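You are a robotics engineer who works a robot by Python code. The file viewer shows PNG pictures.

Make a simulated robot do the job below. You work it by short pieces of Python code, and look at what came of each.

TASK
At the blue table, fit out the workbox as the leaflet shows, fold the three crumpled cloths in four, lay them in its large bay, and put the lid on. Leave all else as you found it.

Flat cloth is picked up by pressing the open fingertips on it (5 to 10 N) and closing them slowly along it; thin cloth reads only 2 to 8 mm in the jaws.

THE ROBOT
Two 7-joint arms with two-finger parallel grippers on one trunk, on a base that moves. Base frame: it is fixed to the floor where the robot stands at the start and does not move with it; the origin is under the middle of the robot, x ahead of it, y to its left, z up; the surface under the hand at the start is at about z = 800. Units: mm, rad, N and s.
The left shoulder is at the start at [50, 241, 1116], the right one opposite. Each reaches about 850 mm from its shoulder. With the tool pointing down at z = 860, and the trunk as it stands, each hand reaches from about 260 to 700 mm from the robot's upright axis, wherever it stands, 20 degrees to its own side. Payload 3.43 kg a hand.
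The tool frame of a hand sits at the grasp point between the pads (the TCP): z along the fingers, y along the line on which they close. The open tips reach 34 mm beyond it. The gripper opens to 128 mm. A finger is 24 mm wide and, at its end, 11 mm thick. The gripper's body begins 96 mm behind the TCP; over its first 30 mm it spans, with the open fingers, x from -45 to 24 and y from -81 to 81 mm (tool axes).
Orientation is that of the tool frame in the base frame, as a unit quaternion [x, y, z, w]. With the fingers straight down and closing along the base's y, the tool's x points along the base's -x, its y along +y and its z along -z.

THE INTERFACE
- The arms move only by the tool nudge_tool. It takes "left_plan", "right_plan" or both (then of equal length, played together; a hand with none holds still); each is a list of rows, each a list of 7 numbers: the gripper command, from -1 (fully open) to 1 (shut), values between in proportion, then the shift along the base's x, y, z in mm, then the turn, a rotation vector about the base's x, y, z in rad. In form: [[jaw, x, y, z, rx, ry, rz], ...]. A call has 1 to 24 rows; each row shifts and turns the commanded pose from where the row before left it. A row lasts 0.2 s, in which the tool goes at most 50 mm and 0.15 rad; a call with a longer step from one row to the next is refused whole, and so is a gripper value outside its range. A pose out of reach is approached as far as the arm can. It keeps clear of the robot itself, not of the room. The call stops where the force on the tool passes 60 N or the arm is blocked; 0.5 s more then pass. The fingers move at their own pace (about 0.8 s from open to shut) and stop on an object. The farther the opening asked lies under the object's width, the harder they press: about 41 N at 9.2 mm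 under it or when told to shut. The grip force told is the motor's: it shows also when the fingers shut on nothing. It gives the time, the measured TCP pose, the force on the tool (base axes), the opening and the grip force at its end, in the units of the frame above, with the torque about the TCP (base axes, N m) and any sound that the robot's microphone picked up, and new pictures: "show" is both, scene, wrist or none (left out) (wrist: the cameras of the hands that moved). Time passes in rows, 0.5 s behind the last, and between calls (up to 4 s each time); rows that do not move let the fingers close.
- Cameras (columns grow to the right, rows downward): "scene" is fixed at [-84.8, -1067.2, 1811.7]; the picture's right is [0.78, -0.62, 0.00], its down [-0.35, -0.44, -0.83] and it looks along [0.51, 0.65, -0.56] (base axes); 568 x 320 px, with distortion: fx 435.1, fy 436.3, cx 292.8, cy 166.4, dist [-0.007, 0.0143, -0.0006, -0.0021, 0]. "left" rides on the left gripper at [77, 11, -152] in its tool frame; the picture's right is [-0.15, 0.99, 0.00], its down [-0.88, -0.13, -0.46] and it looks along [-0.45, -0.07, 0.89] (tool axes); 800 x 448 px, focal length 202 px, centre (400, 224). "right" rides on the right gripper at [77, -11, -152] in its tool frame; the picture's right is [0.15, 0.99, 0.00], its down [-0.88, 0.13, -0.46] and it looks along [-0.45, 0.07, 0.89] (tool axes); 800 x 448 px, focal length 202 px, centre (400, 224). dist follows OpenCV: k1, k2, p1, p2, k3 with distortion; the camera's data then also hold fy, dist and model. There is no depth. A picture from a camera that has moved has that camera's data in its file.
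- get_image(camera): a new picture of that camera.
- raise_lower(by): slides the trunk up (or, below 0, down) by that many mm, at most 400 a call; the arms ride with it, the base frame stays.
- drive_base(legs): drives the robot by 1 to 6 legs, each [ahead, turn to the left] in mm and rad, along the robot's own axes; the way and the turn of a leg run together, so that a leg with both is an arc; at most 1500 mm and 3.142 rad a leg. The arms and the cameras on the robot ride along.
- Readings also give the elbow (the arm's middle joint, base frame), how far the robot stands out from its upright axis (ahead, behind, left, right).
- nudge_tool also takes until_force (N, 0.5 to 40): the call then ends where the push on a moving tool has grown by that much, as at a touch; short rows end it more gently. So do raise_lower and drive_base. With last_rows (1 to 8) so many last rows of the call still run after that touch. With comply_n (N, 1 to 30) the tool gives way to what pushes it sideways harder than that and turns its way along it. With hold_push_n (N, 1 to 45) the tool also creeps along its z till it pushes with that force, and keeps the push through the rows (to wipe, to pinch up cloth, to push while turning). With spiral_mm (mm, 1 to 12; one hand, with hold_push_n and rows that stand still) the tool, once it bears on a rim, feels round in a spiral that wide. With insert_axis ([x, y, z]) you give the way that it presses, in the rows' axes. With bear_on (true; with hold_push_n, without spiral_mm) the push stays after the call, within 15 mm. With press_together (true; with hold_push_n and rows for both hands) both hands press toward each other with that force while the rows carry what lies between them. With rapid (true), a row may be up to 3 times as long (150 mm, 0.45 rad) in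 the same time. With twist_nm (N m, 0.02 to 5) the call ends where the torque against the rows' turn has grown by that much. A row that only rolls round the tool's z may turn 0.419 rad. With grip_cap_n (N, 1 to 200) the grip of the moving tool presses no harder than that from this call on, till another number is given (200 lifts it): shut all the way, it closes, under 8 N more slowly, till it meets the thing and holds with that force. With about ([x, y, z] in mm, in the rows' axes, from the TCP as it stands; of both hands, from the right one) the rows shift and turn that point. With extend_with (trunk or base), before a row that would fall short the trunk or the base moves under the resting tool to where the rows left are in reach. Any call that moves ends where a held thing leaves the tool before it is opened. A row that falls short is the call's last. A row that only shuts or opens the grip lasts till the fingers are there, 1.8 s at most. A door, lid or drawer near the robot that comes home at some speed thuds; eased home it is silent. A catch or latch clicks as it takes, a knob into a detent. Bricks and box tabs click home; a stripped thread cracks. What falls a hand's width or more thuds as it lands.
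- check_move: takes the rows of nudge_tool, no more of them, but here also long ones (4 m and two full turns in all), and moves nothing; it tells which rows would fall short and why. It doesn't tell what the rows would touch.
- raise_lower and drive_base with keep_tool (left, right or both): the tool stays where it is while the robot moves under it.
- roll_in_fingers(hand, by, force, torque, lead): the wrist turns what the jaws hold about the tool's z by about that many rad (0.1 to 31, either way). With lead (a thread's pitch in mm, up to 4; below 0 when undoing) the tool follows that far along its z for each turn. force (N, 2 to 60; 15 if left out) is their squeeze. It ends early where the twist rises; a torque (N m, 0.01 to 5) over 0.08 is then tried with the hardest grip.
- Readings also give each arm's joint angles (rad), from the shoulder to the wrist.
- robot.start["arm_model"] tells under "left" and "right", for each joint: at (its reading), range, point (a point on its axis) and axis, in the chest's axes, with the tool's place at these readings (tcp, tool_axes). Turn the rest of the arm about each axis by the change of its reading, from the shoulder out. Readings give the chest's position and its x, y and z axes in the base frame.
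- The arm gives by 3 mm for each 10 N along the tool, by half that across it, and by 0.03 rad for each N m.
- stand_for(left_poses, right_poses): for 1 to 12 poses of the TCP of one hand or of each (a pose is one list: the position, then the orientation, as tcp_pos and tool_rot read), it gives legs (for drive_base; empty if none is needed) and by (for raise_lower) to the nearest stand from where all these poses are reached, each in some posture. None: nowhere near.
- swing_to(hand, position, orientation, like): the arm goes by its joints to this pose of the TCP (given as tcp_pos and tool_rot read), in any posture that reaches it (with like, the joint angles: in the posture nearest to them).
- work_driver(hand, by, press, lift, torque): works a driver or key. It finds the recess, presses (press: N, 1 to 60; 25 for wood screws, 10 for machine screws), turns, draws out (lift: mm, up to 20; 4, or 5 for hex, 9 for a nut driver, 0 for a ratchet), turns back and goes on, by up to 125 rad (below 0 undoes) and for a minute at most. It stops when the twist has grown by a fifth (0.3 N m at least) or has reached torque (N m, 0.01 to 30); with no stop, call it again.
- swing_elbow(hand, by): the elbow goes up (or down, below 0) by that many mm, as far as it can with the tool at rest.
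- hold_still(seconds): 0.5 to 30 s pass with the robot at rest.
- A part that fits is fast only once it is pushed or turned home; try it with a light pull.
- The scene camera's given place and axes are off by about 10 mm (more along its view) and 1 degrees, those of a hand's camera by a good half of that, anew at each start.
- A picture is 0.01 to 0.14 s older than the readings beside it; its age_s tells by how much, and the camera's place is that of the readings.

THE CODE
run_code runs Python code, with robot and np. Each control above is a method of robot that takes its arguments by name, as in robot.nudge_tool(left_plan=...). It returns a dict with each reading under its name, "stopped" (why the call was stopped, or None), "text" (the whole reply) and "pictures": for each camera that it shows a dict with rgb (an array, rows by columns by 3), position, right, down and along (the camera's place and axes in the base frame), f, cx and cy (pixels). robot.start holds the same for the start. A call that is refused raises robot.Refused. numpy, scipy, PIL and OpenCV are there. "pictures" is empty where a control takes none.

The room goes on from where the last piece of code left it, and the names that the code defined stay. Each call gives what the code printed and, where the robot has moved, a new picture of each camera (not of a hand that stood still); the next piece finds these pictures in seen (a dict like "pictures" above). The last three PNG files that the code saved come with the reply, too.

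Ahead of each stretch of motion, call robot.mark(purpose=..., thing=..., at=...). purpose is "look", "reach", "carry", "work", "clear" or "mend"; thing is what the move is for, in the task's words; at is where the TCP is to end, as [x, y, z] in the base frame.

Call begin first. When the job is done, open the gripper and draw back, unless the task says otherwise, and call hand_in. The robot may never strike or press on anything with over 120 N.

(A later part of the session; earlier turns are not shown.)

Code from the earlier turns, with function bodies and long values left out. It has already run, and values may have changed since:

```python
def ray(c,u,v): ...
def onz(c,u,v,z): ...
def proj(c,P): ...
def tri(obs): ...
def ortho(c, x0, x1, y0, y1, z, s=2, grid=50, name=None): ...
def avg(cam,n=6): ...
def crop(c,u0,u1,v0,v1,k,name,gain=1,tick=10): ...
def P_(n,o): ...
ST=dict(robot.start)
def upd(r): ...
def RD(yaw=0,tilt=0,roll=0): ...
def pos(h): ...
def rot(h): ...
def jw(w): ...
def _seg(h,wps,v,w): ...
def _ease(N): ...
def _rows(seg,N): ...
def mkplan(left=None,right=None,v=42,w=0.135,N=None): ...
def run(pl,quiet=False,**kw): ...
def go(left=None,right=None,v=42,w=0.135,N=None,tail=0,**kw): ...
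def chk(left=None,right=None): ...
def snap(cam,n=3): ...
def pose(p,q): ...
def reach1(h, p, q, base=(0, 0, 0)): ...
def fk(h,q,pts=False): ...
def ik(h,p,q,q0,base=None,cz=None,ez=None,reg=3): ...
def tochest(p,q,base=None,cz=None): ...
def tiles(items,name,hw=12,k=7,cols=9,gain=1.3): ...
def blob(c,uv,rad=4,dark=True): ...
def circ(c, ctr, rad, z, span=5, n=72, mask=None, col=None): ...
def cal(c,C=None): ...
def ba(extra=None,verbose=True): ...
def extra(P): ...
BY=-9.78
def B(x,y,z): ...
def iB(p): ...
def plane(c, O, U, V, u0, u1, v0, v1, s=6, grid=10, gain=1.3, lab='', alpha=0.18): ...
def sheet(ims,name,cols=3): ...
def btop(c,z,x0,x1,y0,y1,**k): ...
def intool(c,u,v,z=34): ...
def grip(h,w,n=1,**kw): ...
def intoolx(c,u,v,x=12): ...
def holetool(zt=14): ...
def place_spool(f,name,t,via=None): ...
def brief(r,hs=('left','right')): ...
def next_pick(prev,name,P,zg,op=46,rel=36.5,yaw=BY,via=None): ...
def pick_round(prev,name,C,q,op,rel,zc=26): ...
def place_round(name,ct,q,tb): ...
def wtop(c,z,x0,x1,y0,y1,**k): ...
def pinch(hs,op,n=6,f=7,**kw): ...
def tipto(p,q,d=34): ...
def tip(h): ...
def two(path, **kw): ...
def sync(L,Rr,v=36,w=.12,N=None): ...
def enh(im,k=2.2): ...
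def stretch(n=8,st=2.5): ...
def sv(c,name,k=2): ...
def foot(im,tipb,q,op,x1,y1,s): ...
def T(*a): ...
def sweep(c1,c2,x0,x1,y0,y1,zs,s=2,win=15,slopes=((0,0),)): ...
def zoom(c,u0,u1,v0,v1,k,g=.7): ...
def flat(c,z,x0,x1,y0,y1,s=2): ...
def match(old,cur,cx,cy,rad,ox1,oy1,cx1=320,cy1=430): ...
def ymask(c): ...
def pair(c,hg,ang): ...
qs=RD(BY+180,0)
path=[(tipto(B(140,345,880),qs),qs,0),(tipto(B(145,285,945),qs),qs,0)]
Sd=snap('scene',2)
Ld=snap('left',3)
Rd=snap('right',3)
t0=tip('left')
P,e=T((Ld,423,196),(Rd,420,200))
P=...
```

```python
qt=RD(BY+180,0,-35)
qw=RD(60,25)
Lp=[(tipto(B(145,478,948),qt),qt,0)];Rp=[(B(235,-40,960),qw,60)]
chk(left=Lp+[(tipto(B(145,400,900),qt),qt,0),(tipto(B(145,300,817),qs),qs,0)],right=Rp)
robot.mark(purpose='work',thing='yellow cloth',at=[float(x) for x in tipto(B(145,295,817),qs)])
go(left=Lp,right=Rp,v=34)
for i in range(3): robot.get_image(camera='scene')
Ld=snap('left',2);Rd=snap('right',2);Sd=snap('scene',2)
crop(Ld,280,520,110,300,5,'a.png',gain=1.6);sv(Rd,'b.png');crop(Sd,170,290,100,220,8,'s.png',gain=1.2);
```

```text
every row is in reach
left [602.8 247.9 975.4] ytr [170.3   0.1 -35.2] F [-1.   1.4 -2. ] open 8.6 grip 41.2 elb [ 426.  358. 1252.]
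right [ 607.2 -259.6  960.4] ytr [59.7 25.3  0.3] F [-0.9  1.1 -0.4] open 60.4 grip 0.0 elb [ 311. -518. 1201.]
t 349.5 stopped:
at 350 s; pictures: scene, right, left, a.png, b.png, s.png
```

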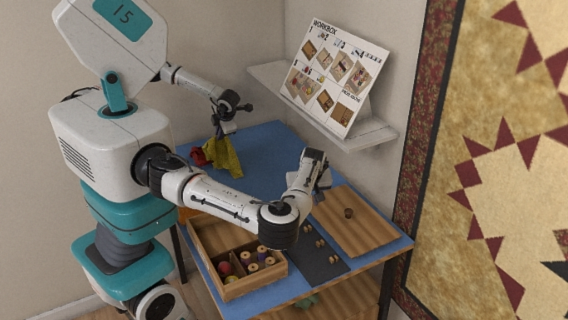

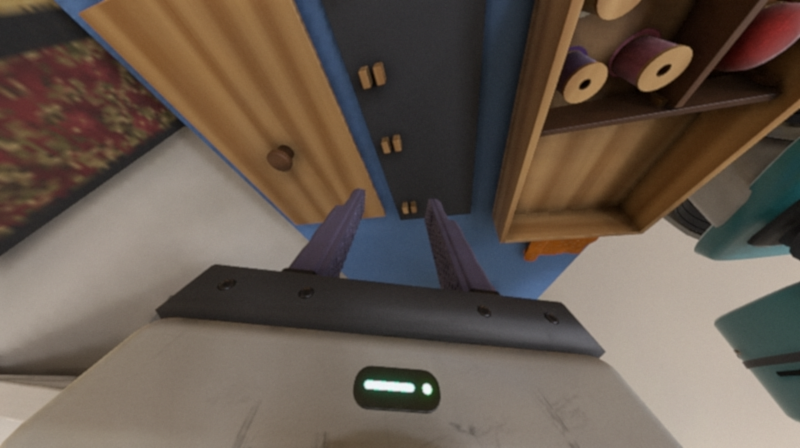

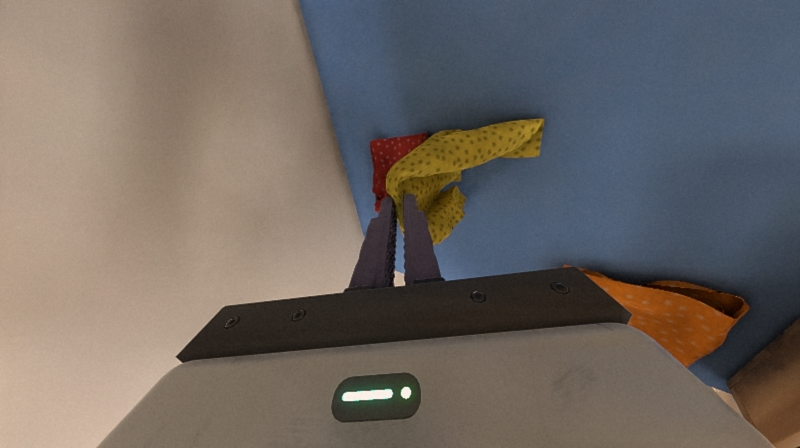

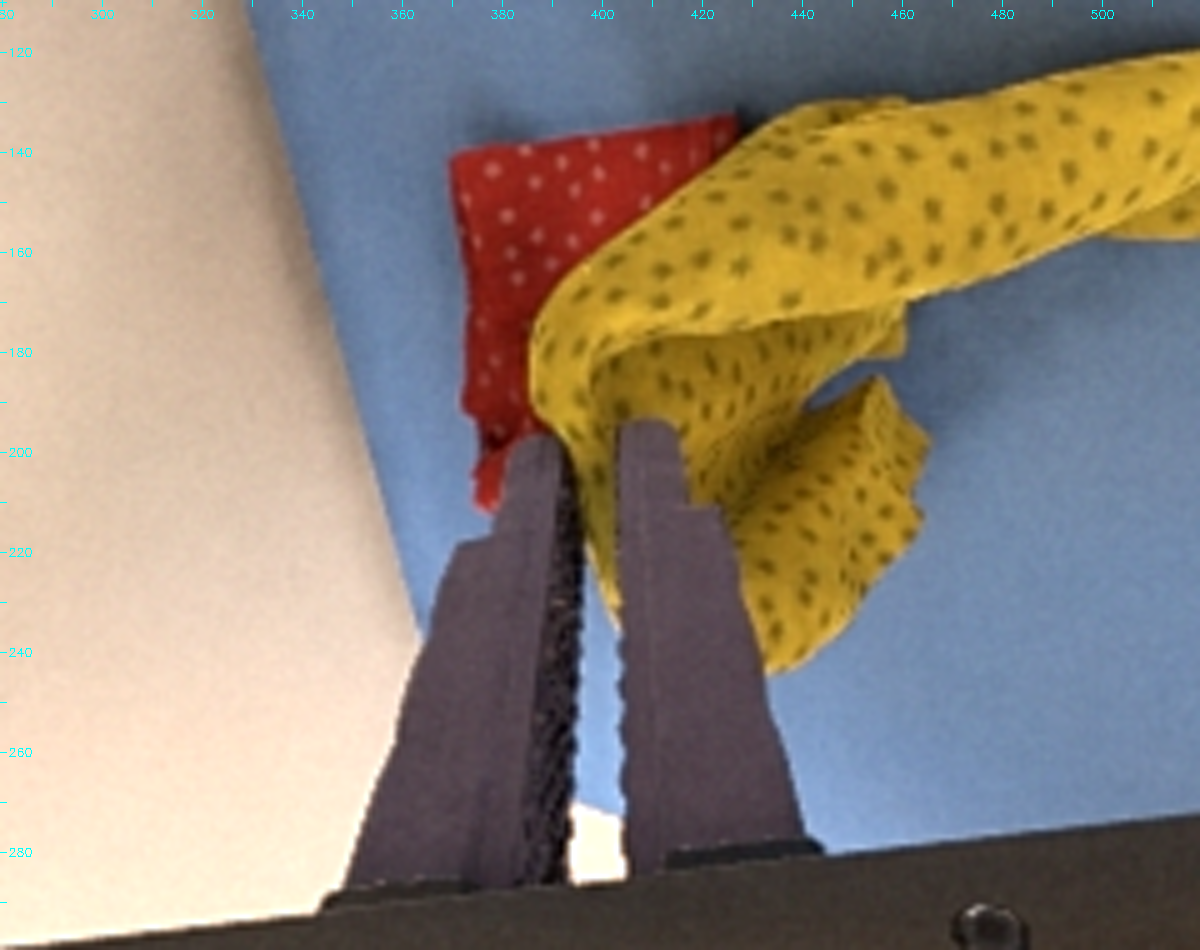

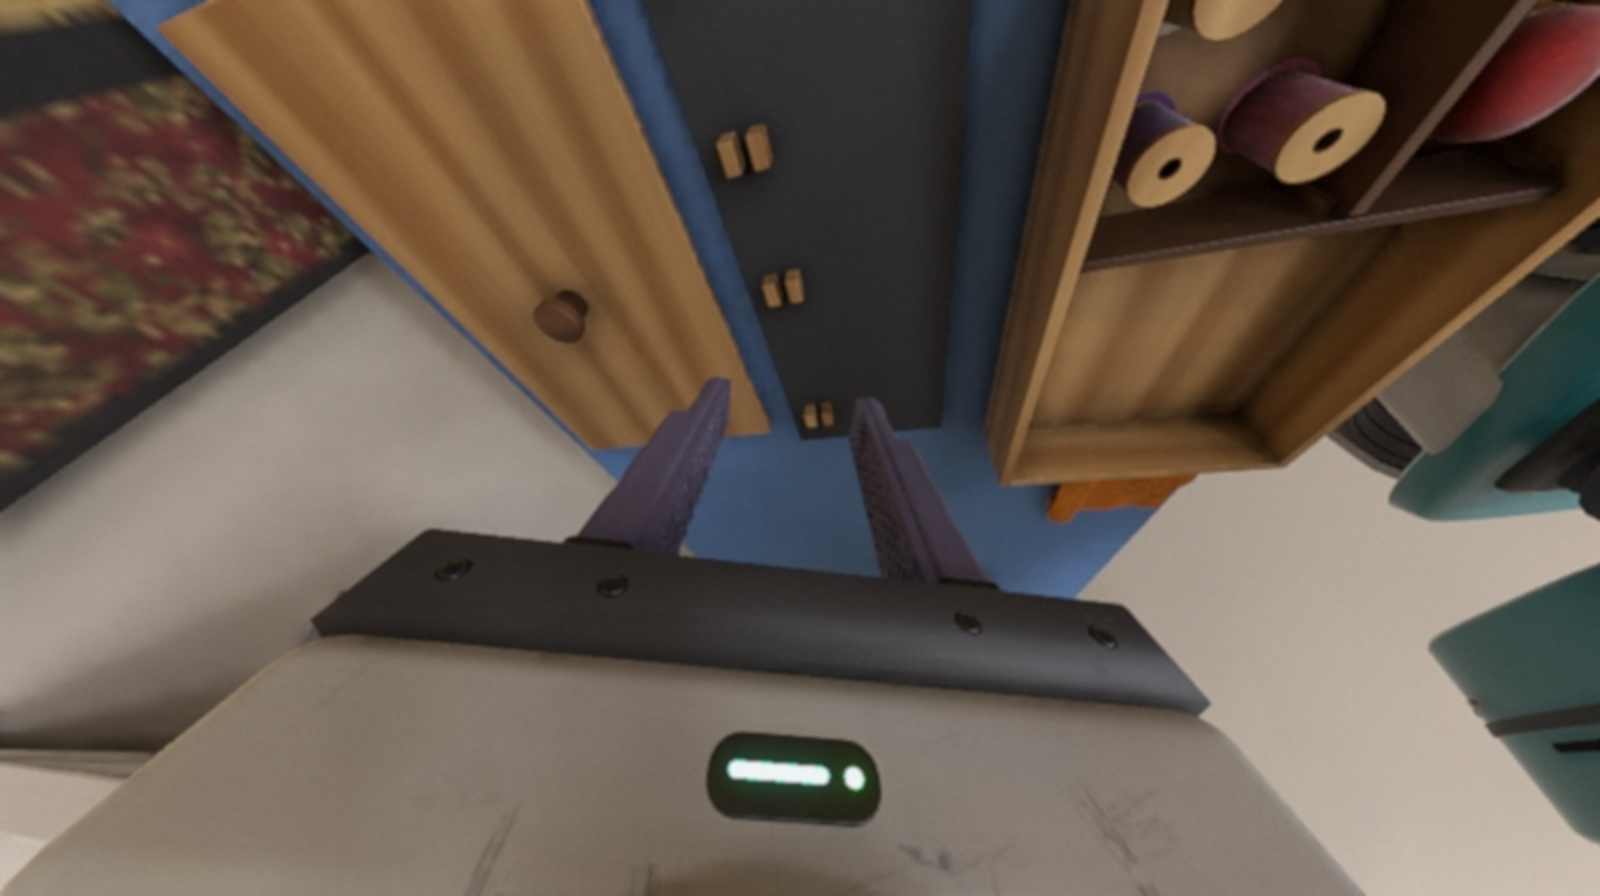

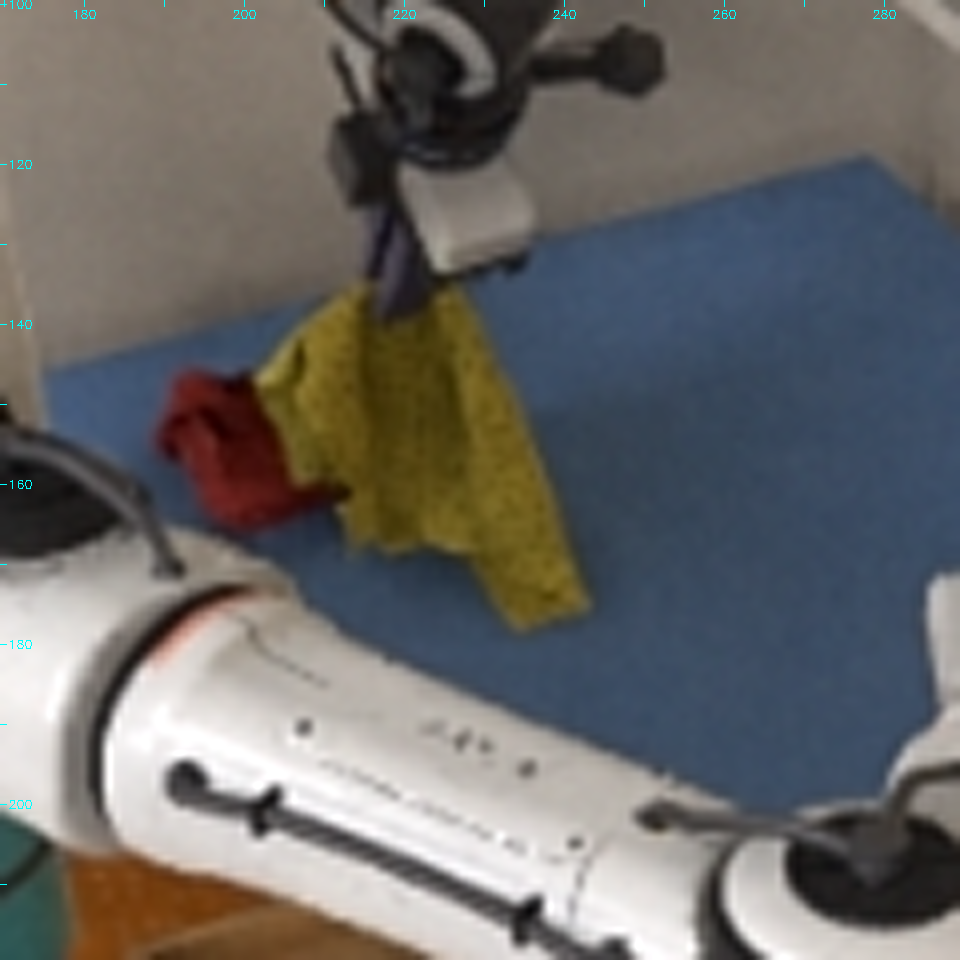

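```python
Ld=snap('left',4);Sd=snap('scene',8)
t0=tip('left');print(iB(t0))
for a in [((Ld,543,120),(Sd,243,175)),((Ld,540,156),(Sd,234.5,178)),((Ld,460,180),(Sd,213,168)),((Ld,455,185),(Sd,207,160)),((Ld,434,244),(Sd,201.5,146))]:
    P,e=T(*a);print(np.round(iB(P)),round(np.linalg.norm(P-t0)),e)
sheet([zoom(Ld,370,560,105,255,7)],'a.png',1);sheet([zoom(Sd,190,250,125,185,16)],'b.png',1)
```

```text
[145.  478.4 947.6]
[195. 379. 803.] 182 [array([-0.7,  1.2]), array([0.3, 0. ])]
[157. 377. 803.] 177 [array([-0.7,  0.9]), array([0.3, 0. ])]
[115. 483. 796.] 154 [array([-4.6,  5.9]), array([2.5, 1.1])]
[106. 486. 829.] 125 [array([-10.4,  13.2]), array([5.4, 2.6])]
[ 74. 471. 918.] 77 [array([-6.9,  5.6]), array([2., 2.])]
at 350 s; pictures: a.png, b.png
```

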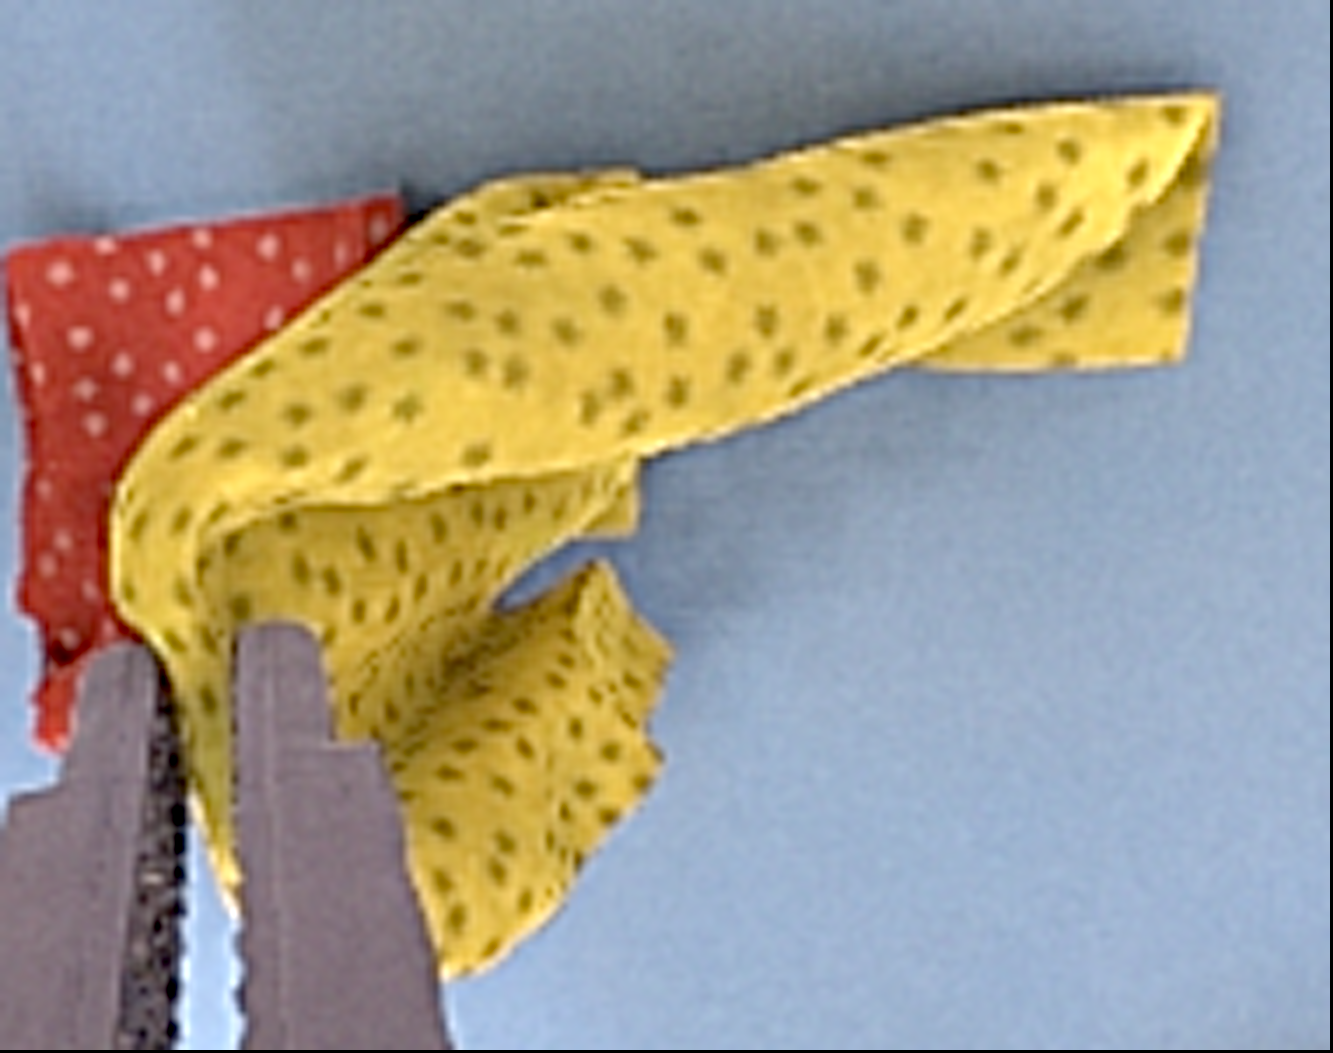

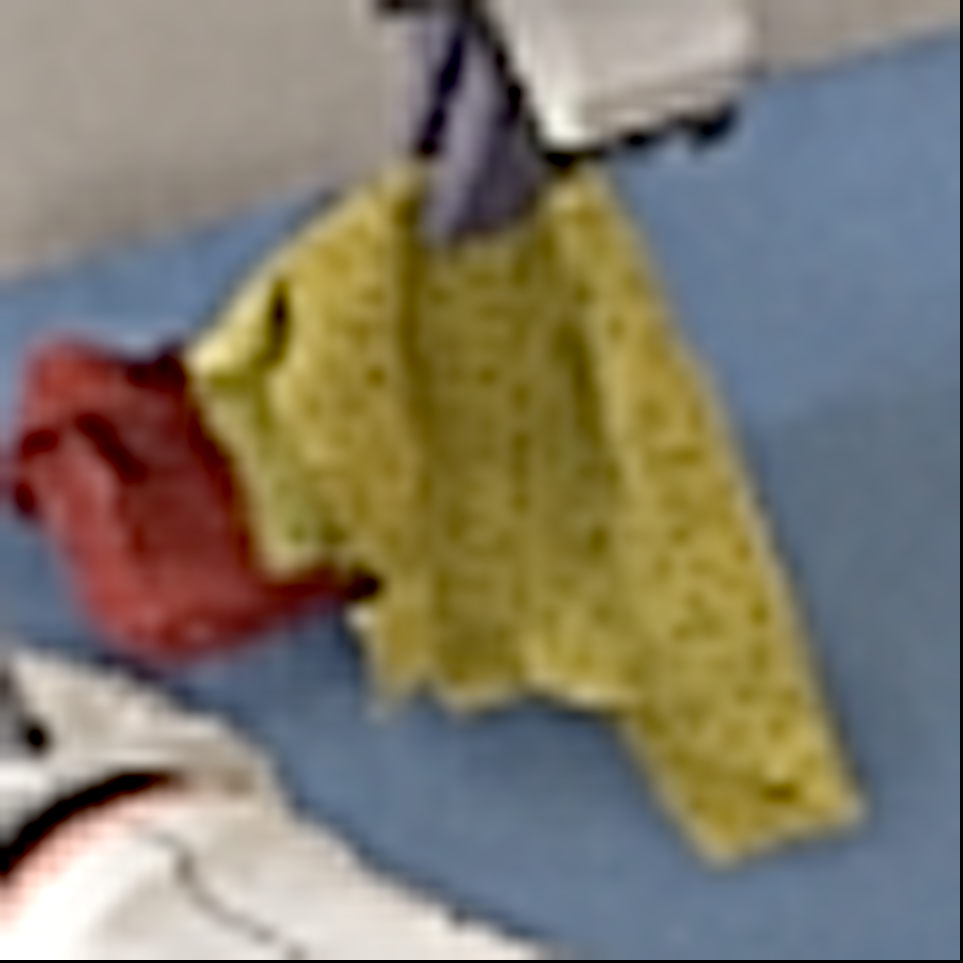

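```python
p=tipto(B(170,355,1070),qs)
robot.mark(purpose='mend',thing='yellow cloth',at=[float(x) for x in p])
qm=RD(BY+180,0,-15)
path=[(tipto(B(150,450,1030),qm),qm,0),(p,qs,0)]
chk(left=path)
go(left=path,v=36)
for i in range(6): robot.get_image(camera='scene')
Ld=snap('left',2);Sd=snap('scene',4)
sheet([zoom(Ld,320,480,110,270,6),zoom(Sd,190,280,100,190,10)],'a.png',2)
```

```text
every row is in reach
left [ 609.   140.4 1104.3] ytr [170.1  -0.2  -0.1] F [-1.4  1.7 -2.7] open 8.9 grip 41.4 elb [ 416.  365. 1287.]
t 351.8 stopped:
at 353 s; pictures: scene, left, a.png
```

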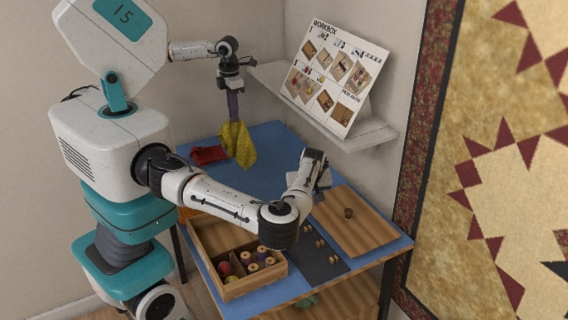

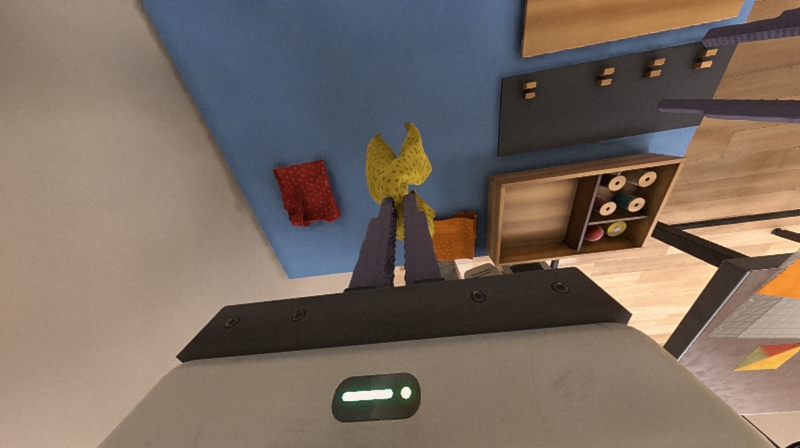

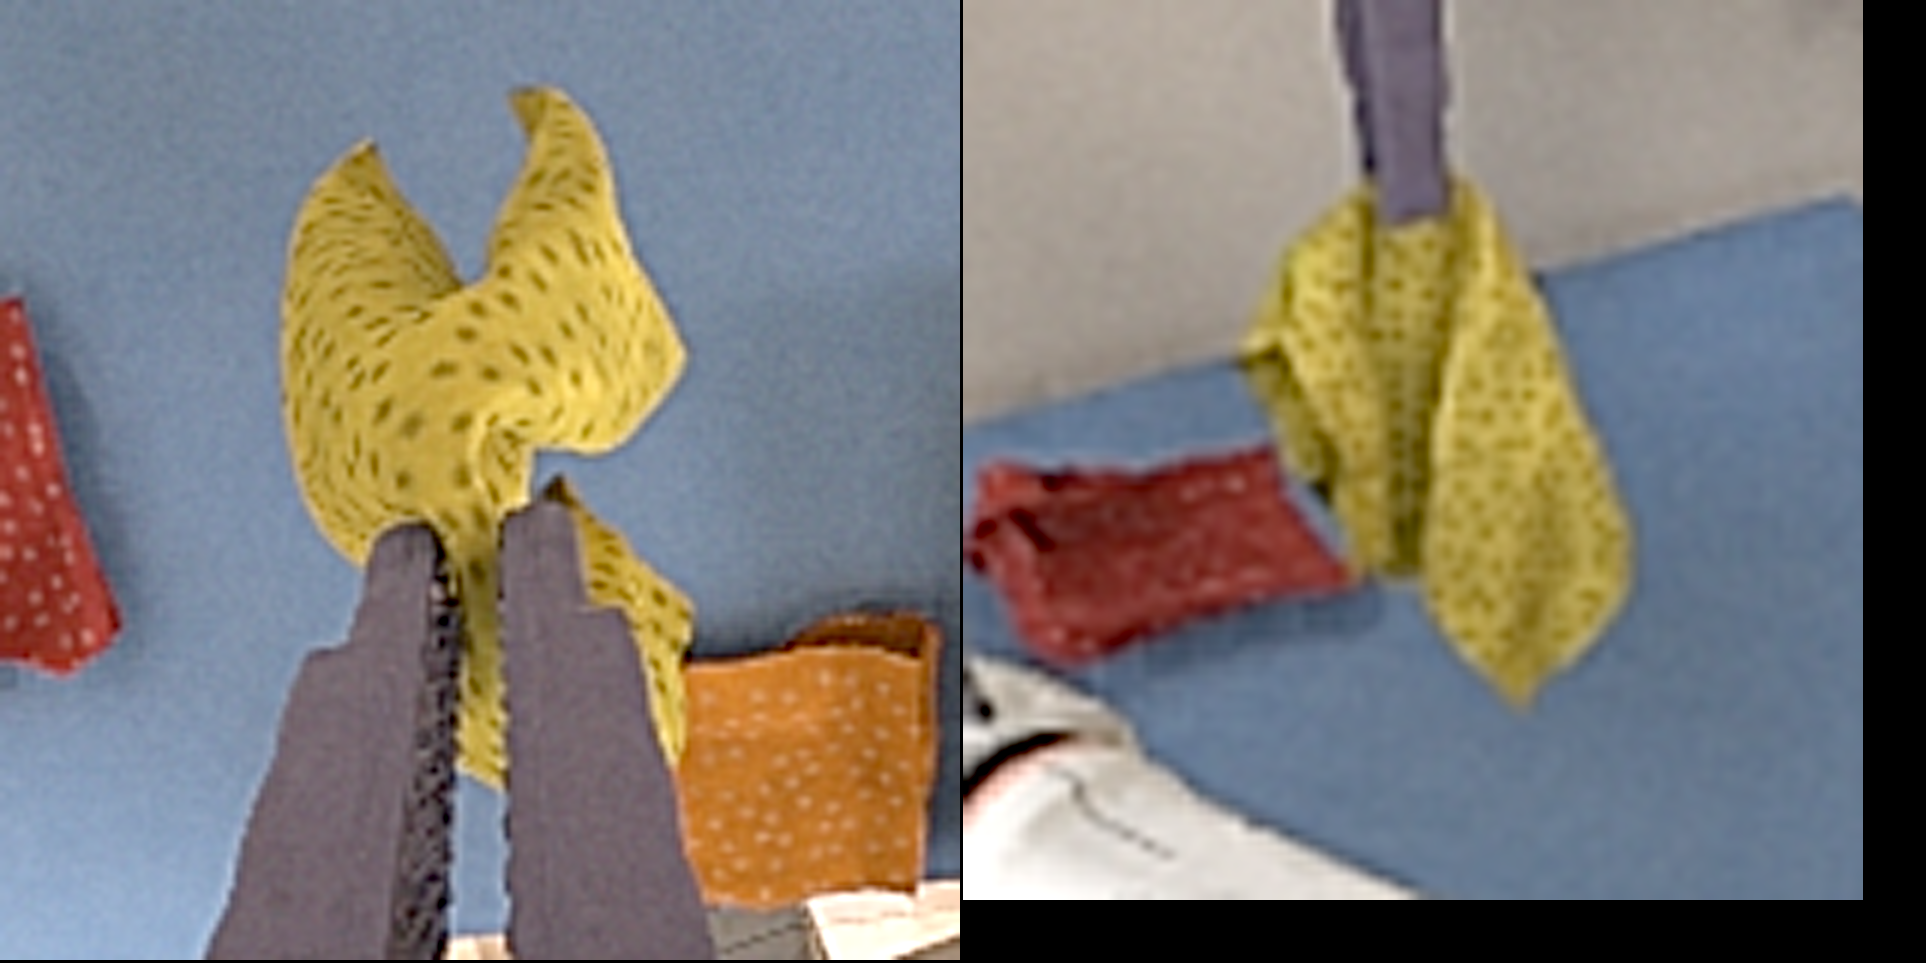

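```python
t0=tip('left')
P,e=T((Ld,405.5,125),(Sd,245.5,171));print(np.round(iB(P)),round(np.linalg.norm(P-t0)),e,iB(t0))
for z in (840,860,880): print(np.round(iB(onz(cal(Ld),381,134,z))))
```

```text
[216. 344. 839.] 236 [array([-2.6, 12.7]), array([ 5.7, -0.4])] [ 169.5  354.  1070.3]
[228. 384. 840.]
[229. 382. 860.]
[230. 380. 880.]
at 353 s; pictures: none, as the robot has not moved
```

```python
qn=RD(BY+142,0)
path=[(tipto(B(228,303,1056),qn),qn,0),(tipto(B(208,320,1030),qn),qn,0),(tipto(B(150,372,965),qn),qn,0),(tipto(B(66,445,838),qn),qn,0)]
chk(left=path)
robot.mark(purpose='mend',thing='yellow cloth',at=[float(x) for x in path[-1][0]])
go(left=path,v=32)
Ld=snap('left',3);Sd=snap('scene',5);Rd=snap('right',2)
sheet([btop(Ld,804,10,310,220,520,s=3,gain=1.5),zoom(Sd,195,290,135,215,10)],'a.png',2);sv(Ld,'l.png')
```

```text
every row is in reach
left [523.  248.9 871.6] ytr [132.5  -0.    0. ] F [0.2 1.8 0. ] open 2.0 grip 14.5 elb [ 344.  480. 1178.]
t 356.7 stopped:
at 357 s; pictures: scene, left, a.png, l.png
```

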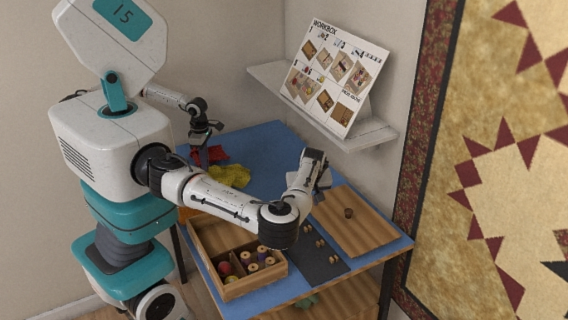

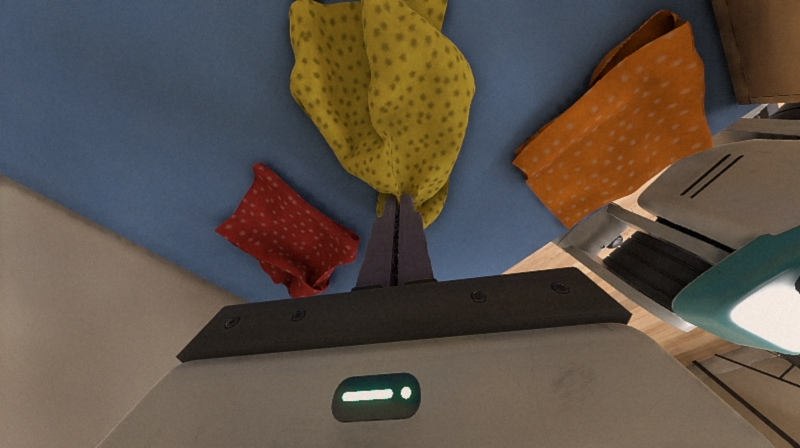

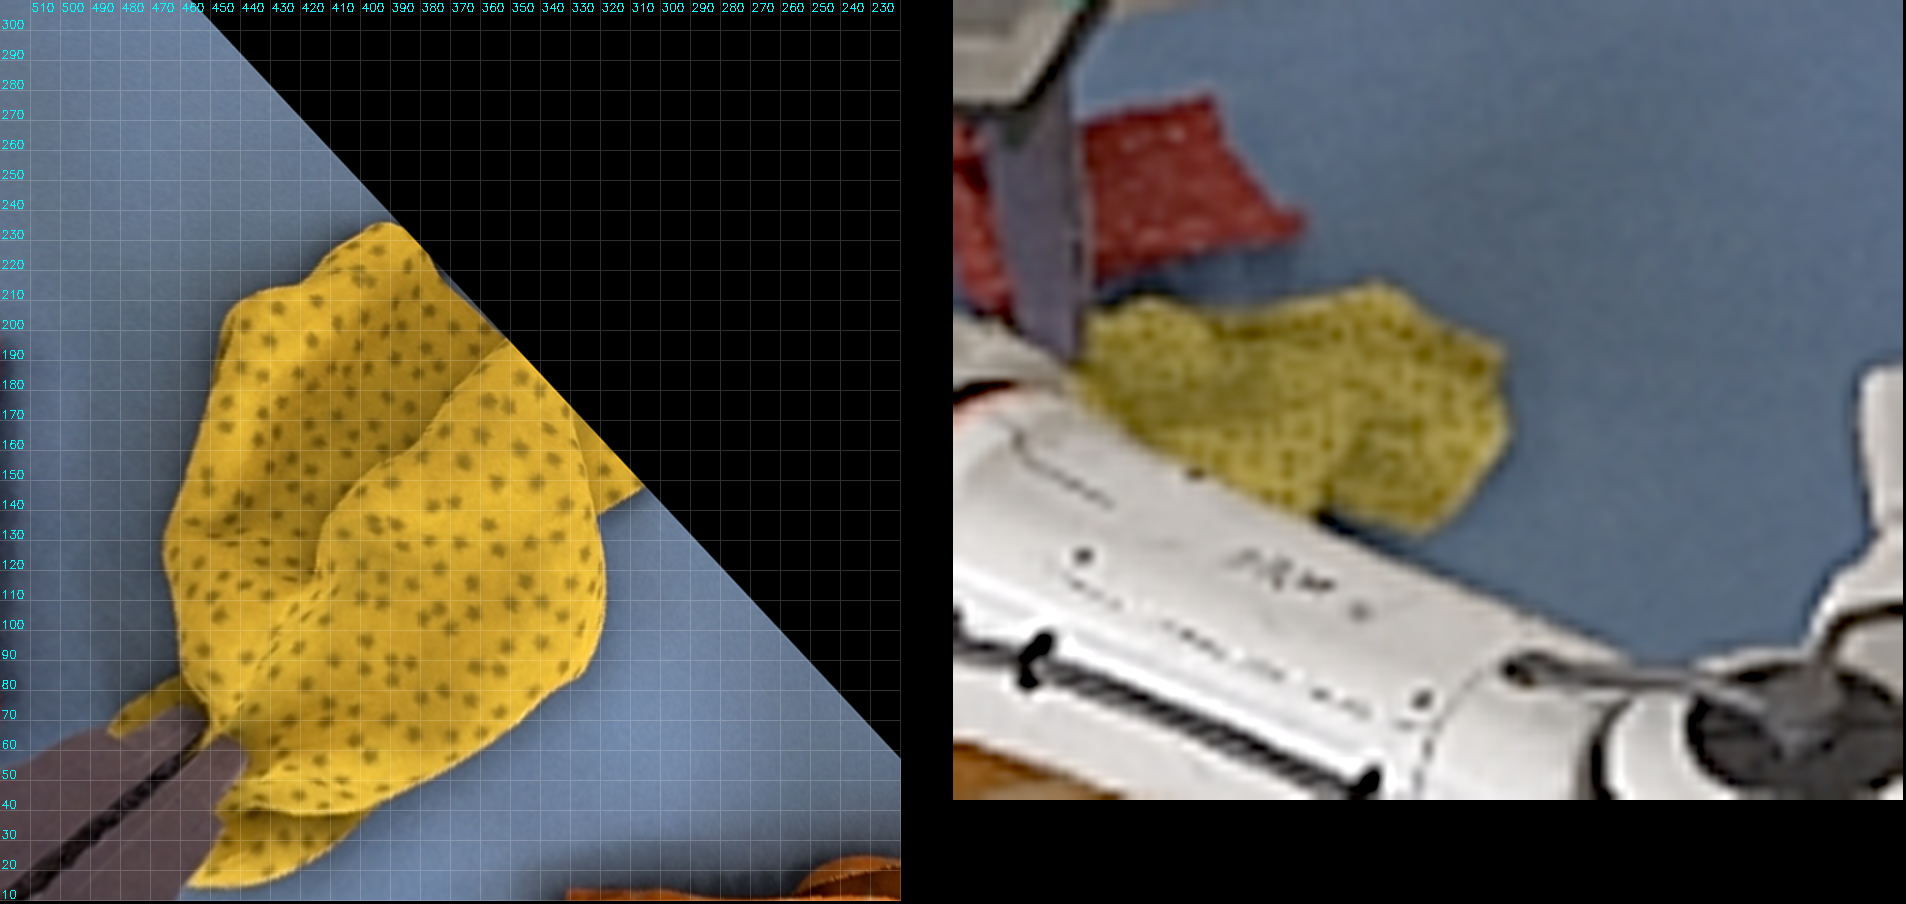

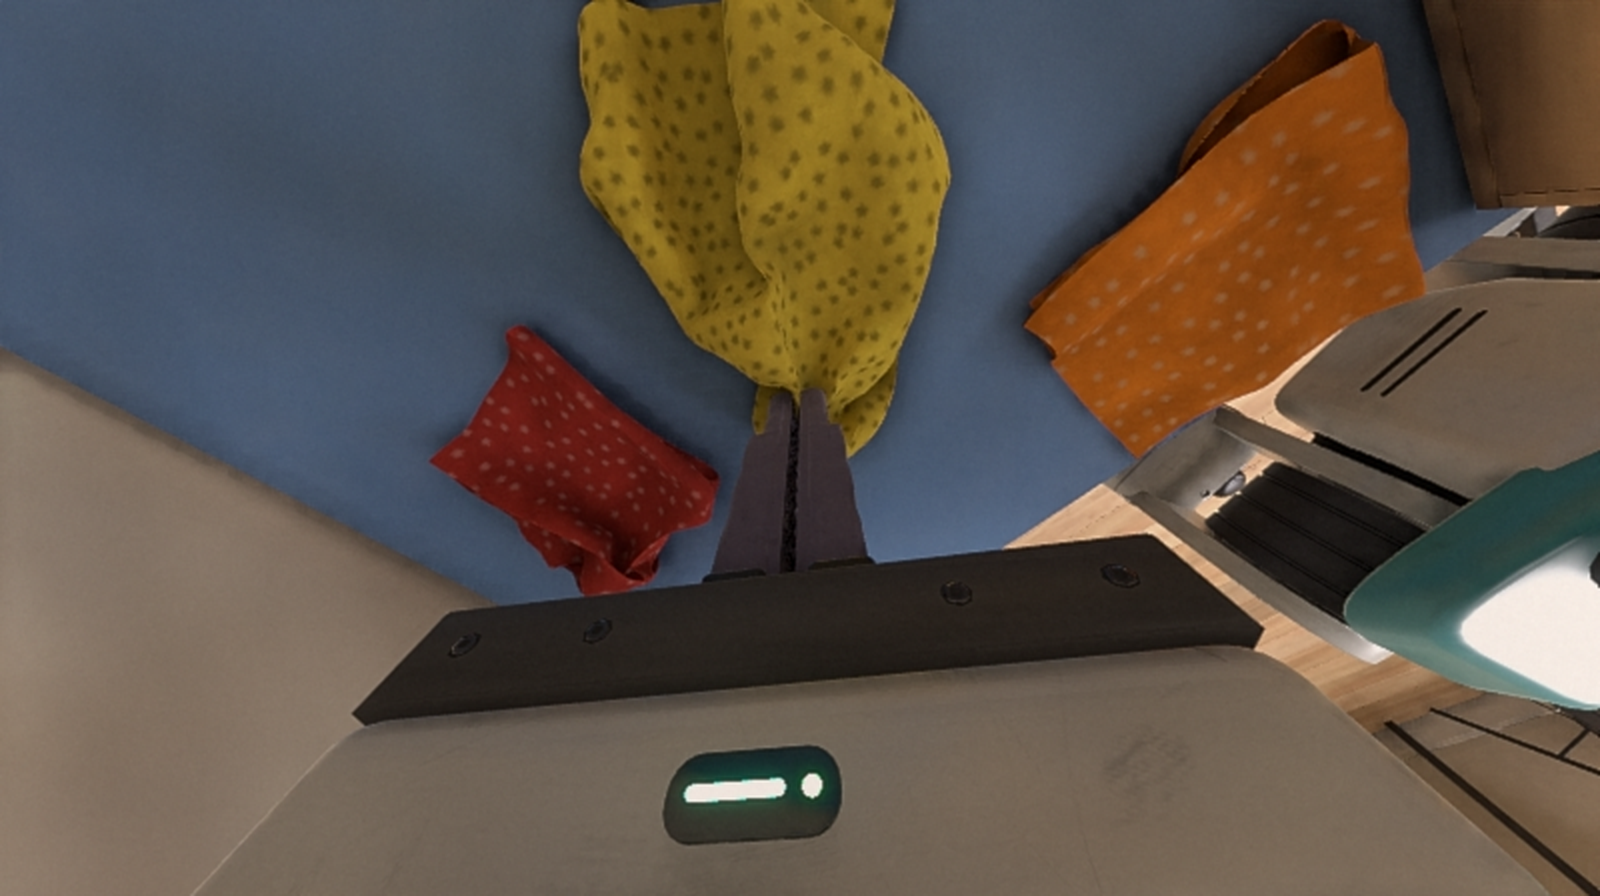

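```python
qr=RD(BY+110,8)
p=tipto(B(205,255,885),qr)
robot.mark(purpose='mend',thing='yellow cloth',at=[float(x) for x in p])
chk(right=[(p,qr,44)])
go(right=[(p,qr,44)],v=42)
Rd=snap('right',4)
sheet([btop(Rd,804,80,310,220,460,s=4,gain=1.5)],'a.png',1);crop(Rd,300,520,150,300,7,'b.png',gain=1.5);
```

```text
every row is in reach
right [627.4  32.8 918.3] ytr [100.4   7.7  -0.1] F [-0.6 -0.4  0.9] open 44.2 grip 0.0 elb [ 511. -272. 1179.]
t 359.1 stopped:
at 359 s; pictures: scene, right, a.png, b.png
```

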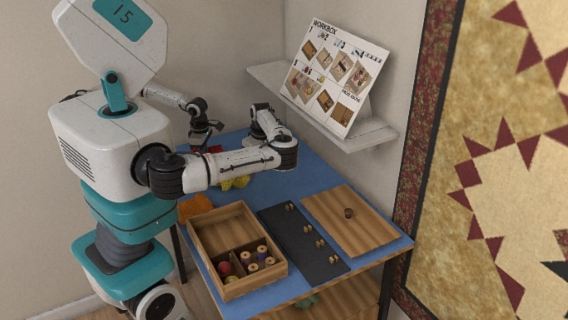

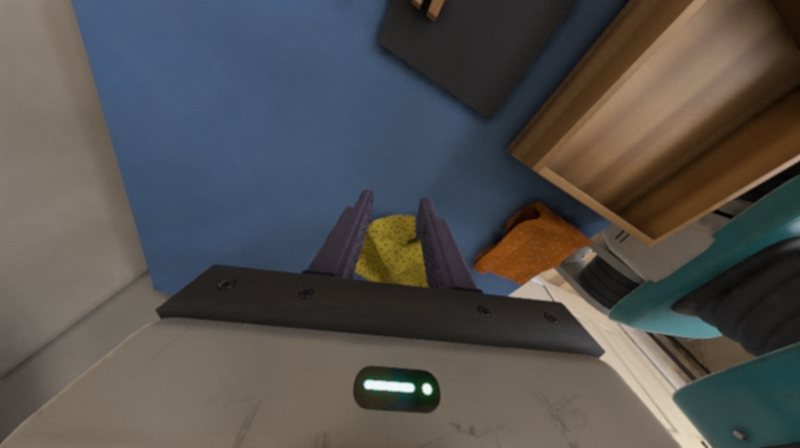

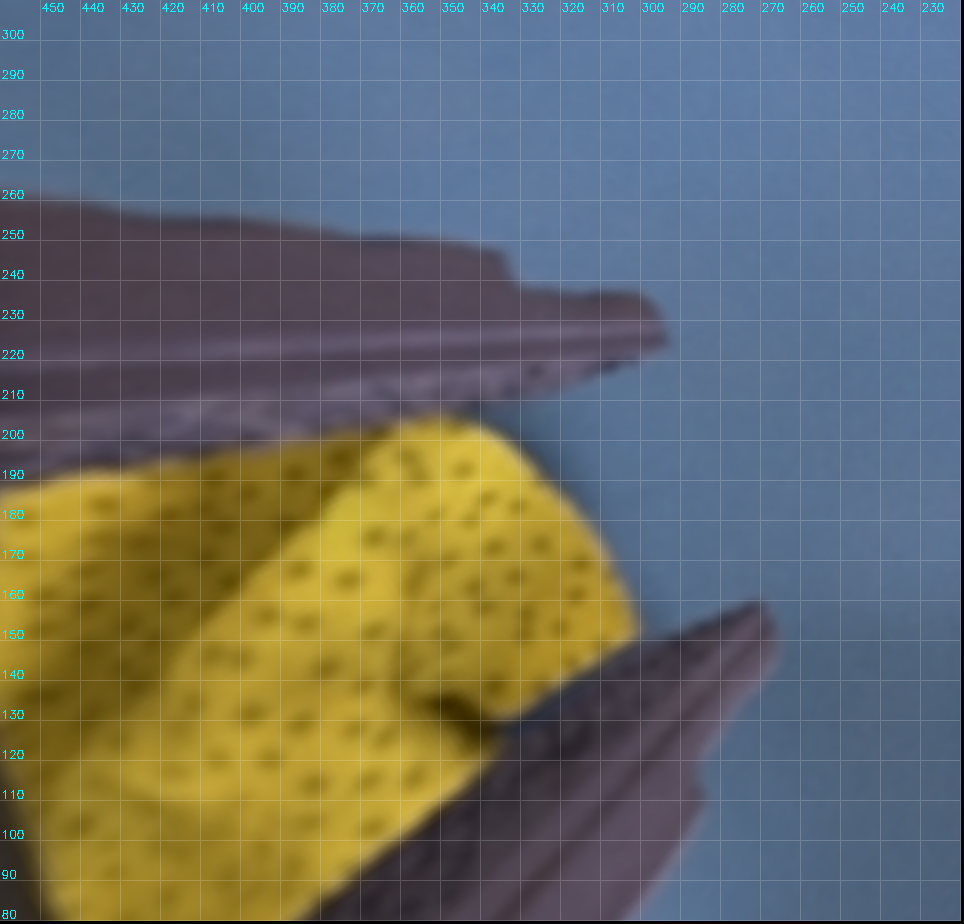

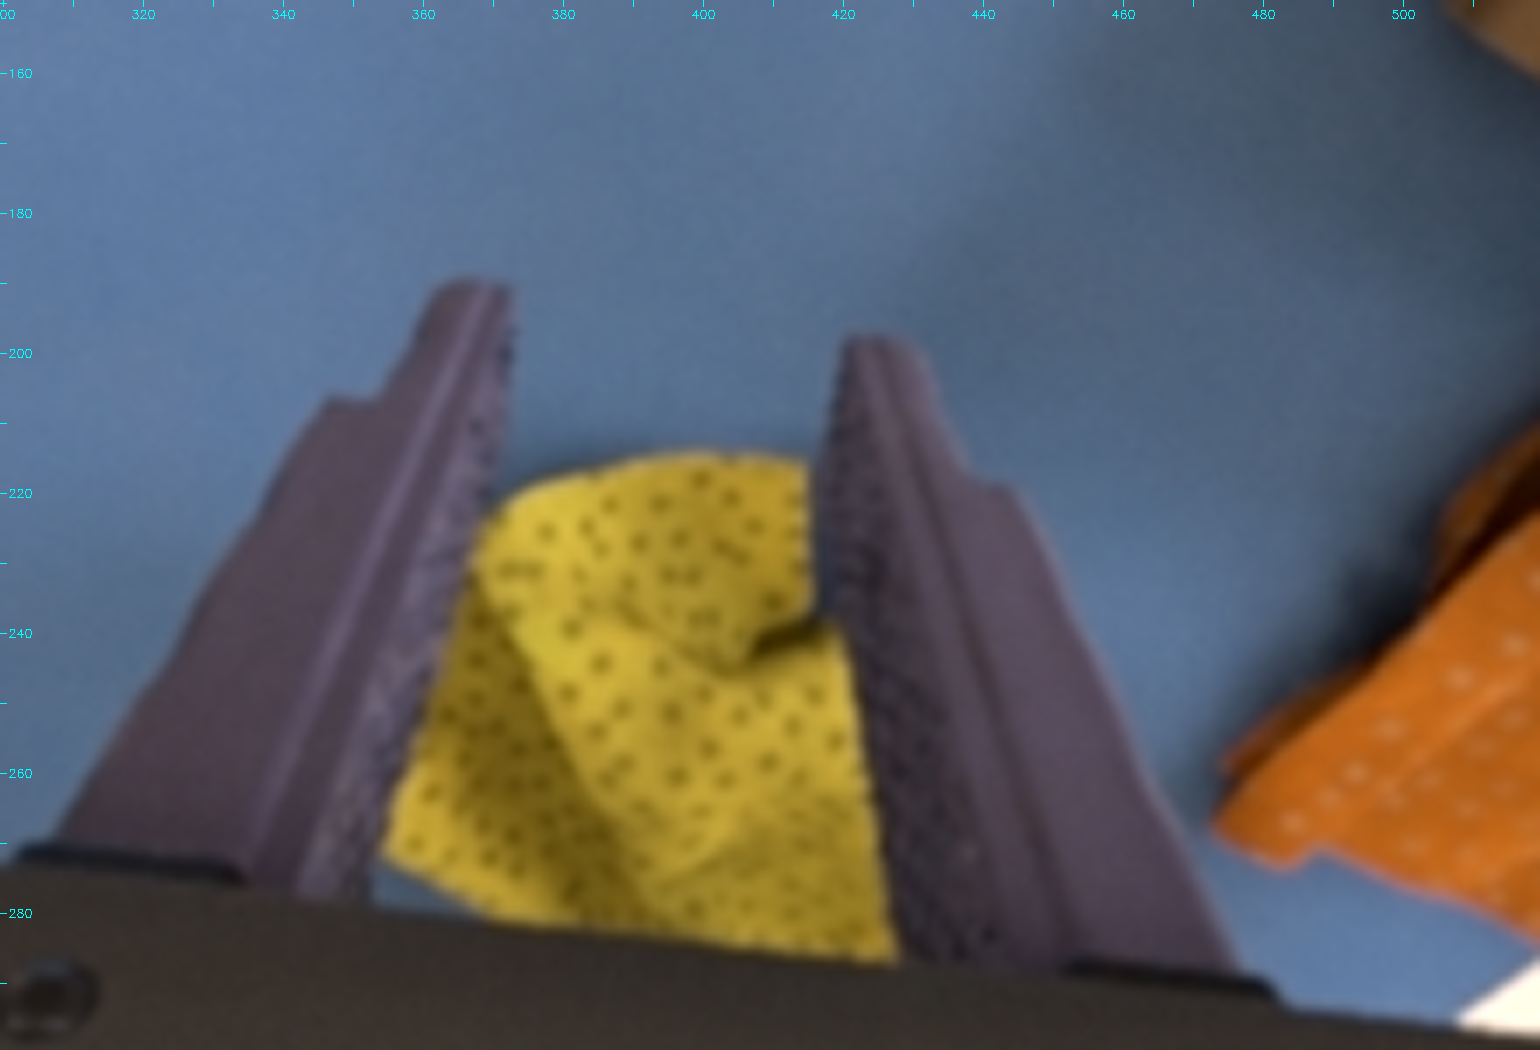

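```python
qn2=RD(BY+146,0)
path=[(tipto(B(56,448,965),qn2),qn2,0),(tipto(B(20,460,945),qn2),qn2,0),(tipto(B(-28,478,868),qn2),qn2,0)]
chk(left=path)
robot.mark(purpose='mend',thing='yellow cloth',at=[float(x) for x in path[-1][0]])
go(left=path,v=30)
Ld=snap('left',3);Sd=snap('scene',5);Rd=snap('right',3)
sheet([btop(Ld,804,-60,240,250,540,s=3,gain=1.5),btop(Rd,804,-60,240,250,540,s=3,gain=1.5)],'a.png',2);sv(Ld,'l.png')
```

```text
every row is in reach
left [436.1 296.2 901.4] ytr [135.9   0.2   0.3] F [-0.1  1.5 -0.1] open 2.0 grip 14.7 elb [ 263.  535. 1195.]
t 361.7 stopped:
at 362 s; pictures: scene, left, a.png, l.png
```

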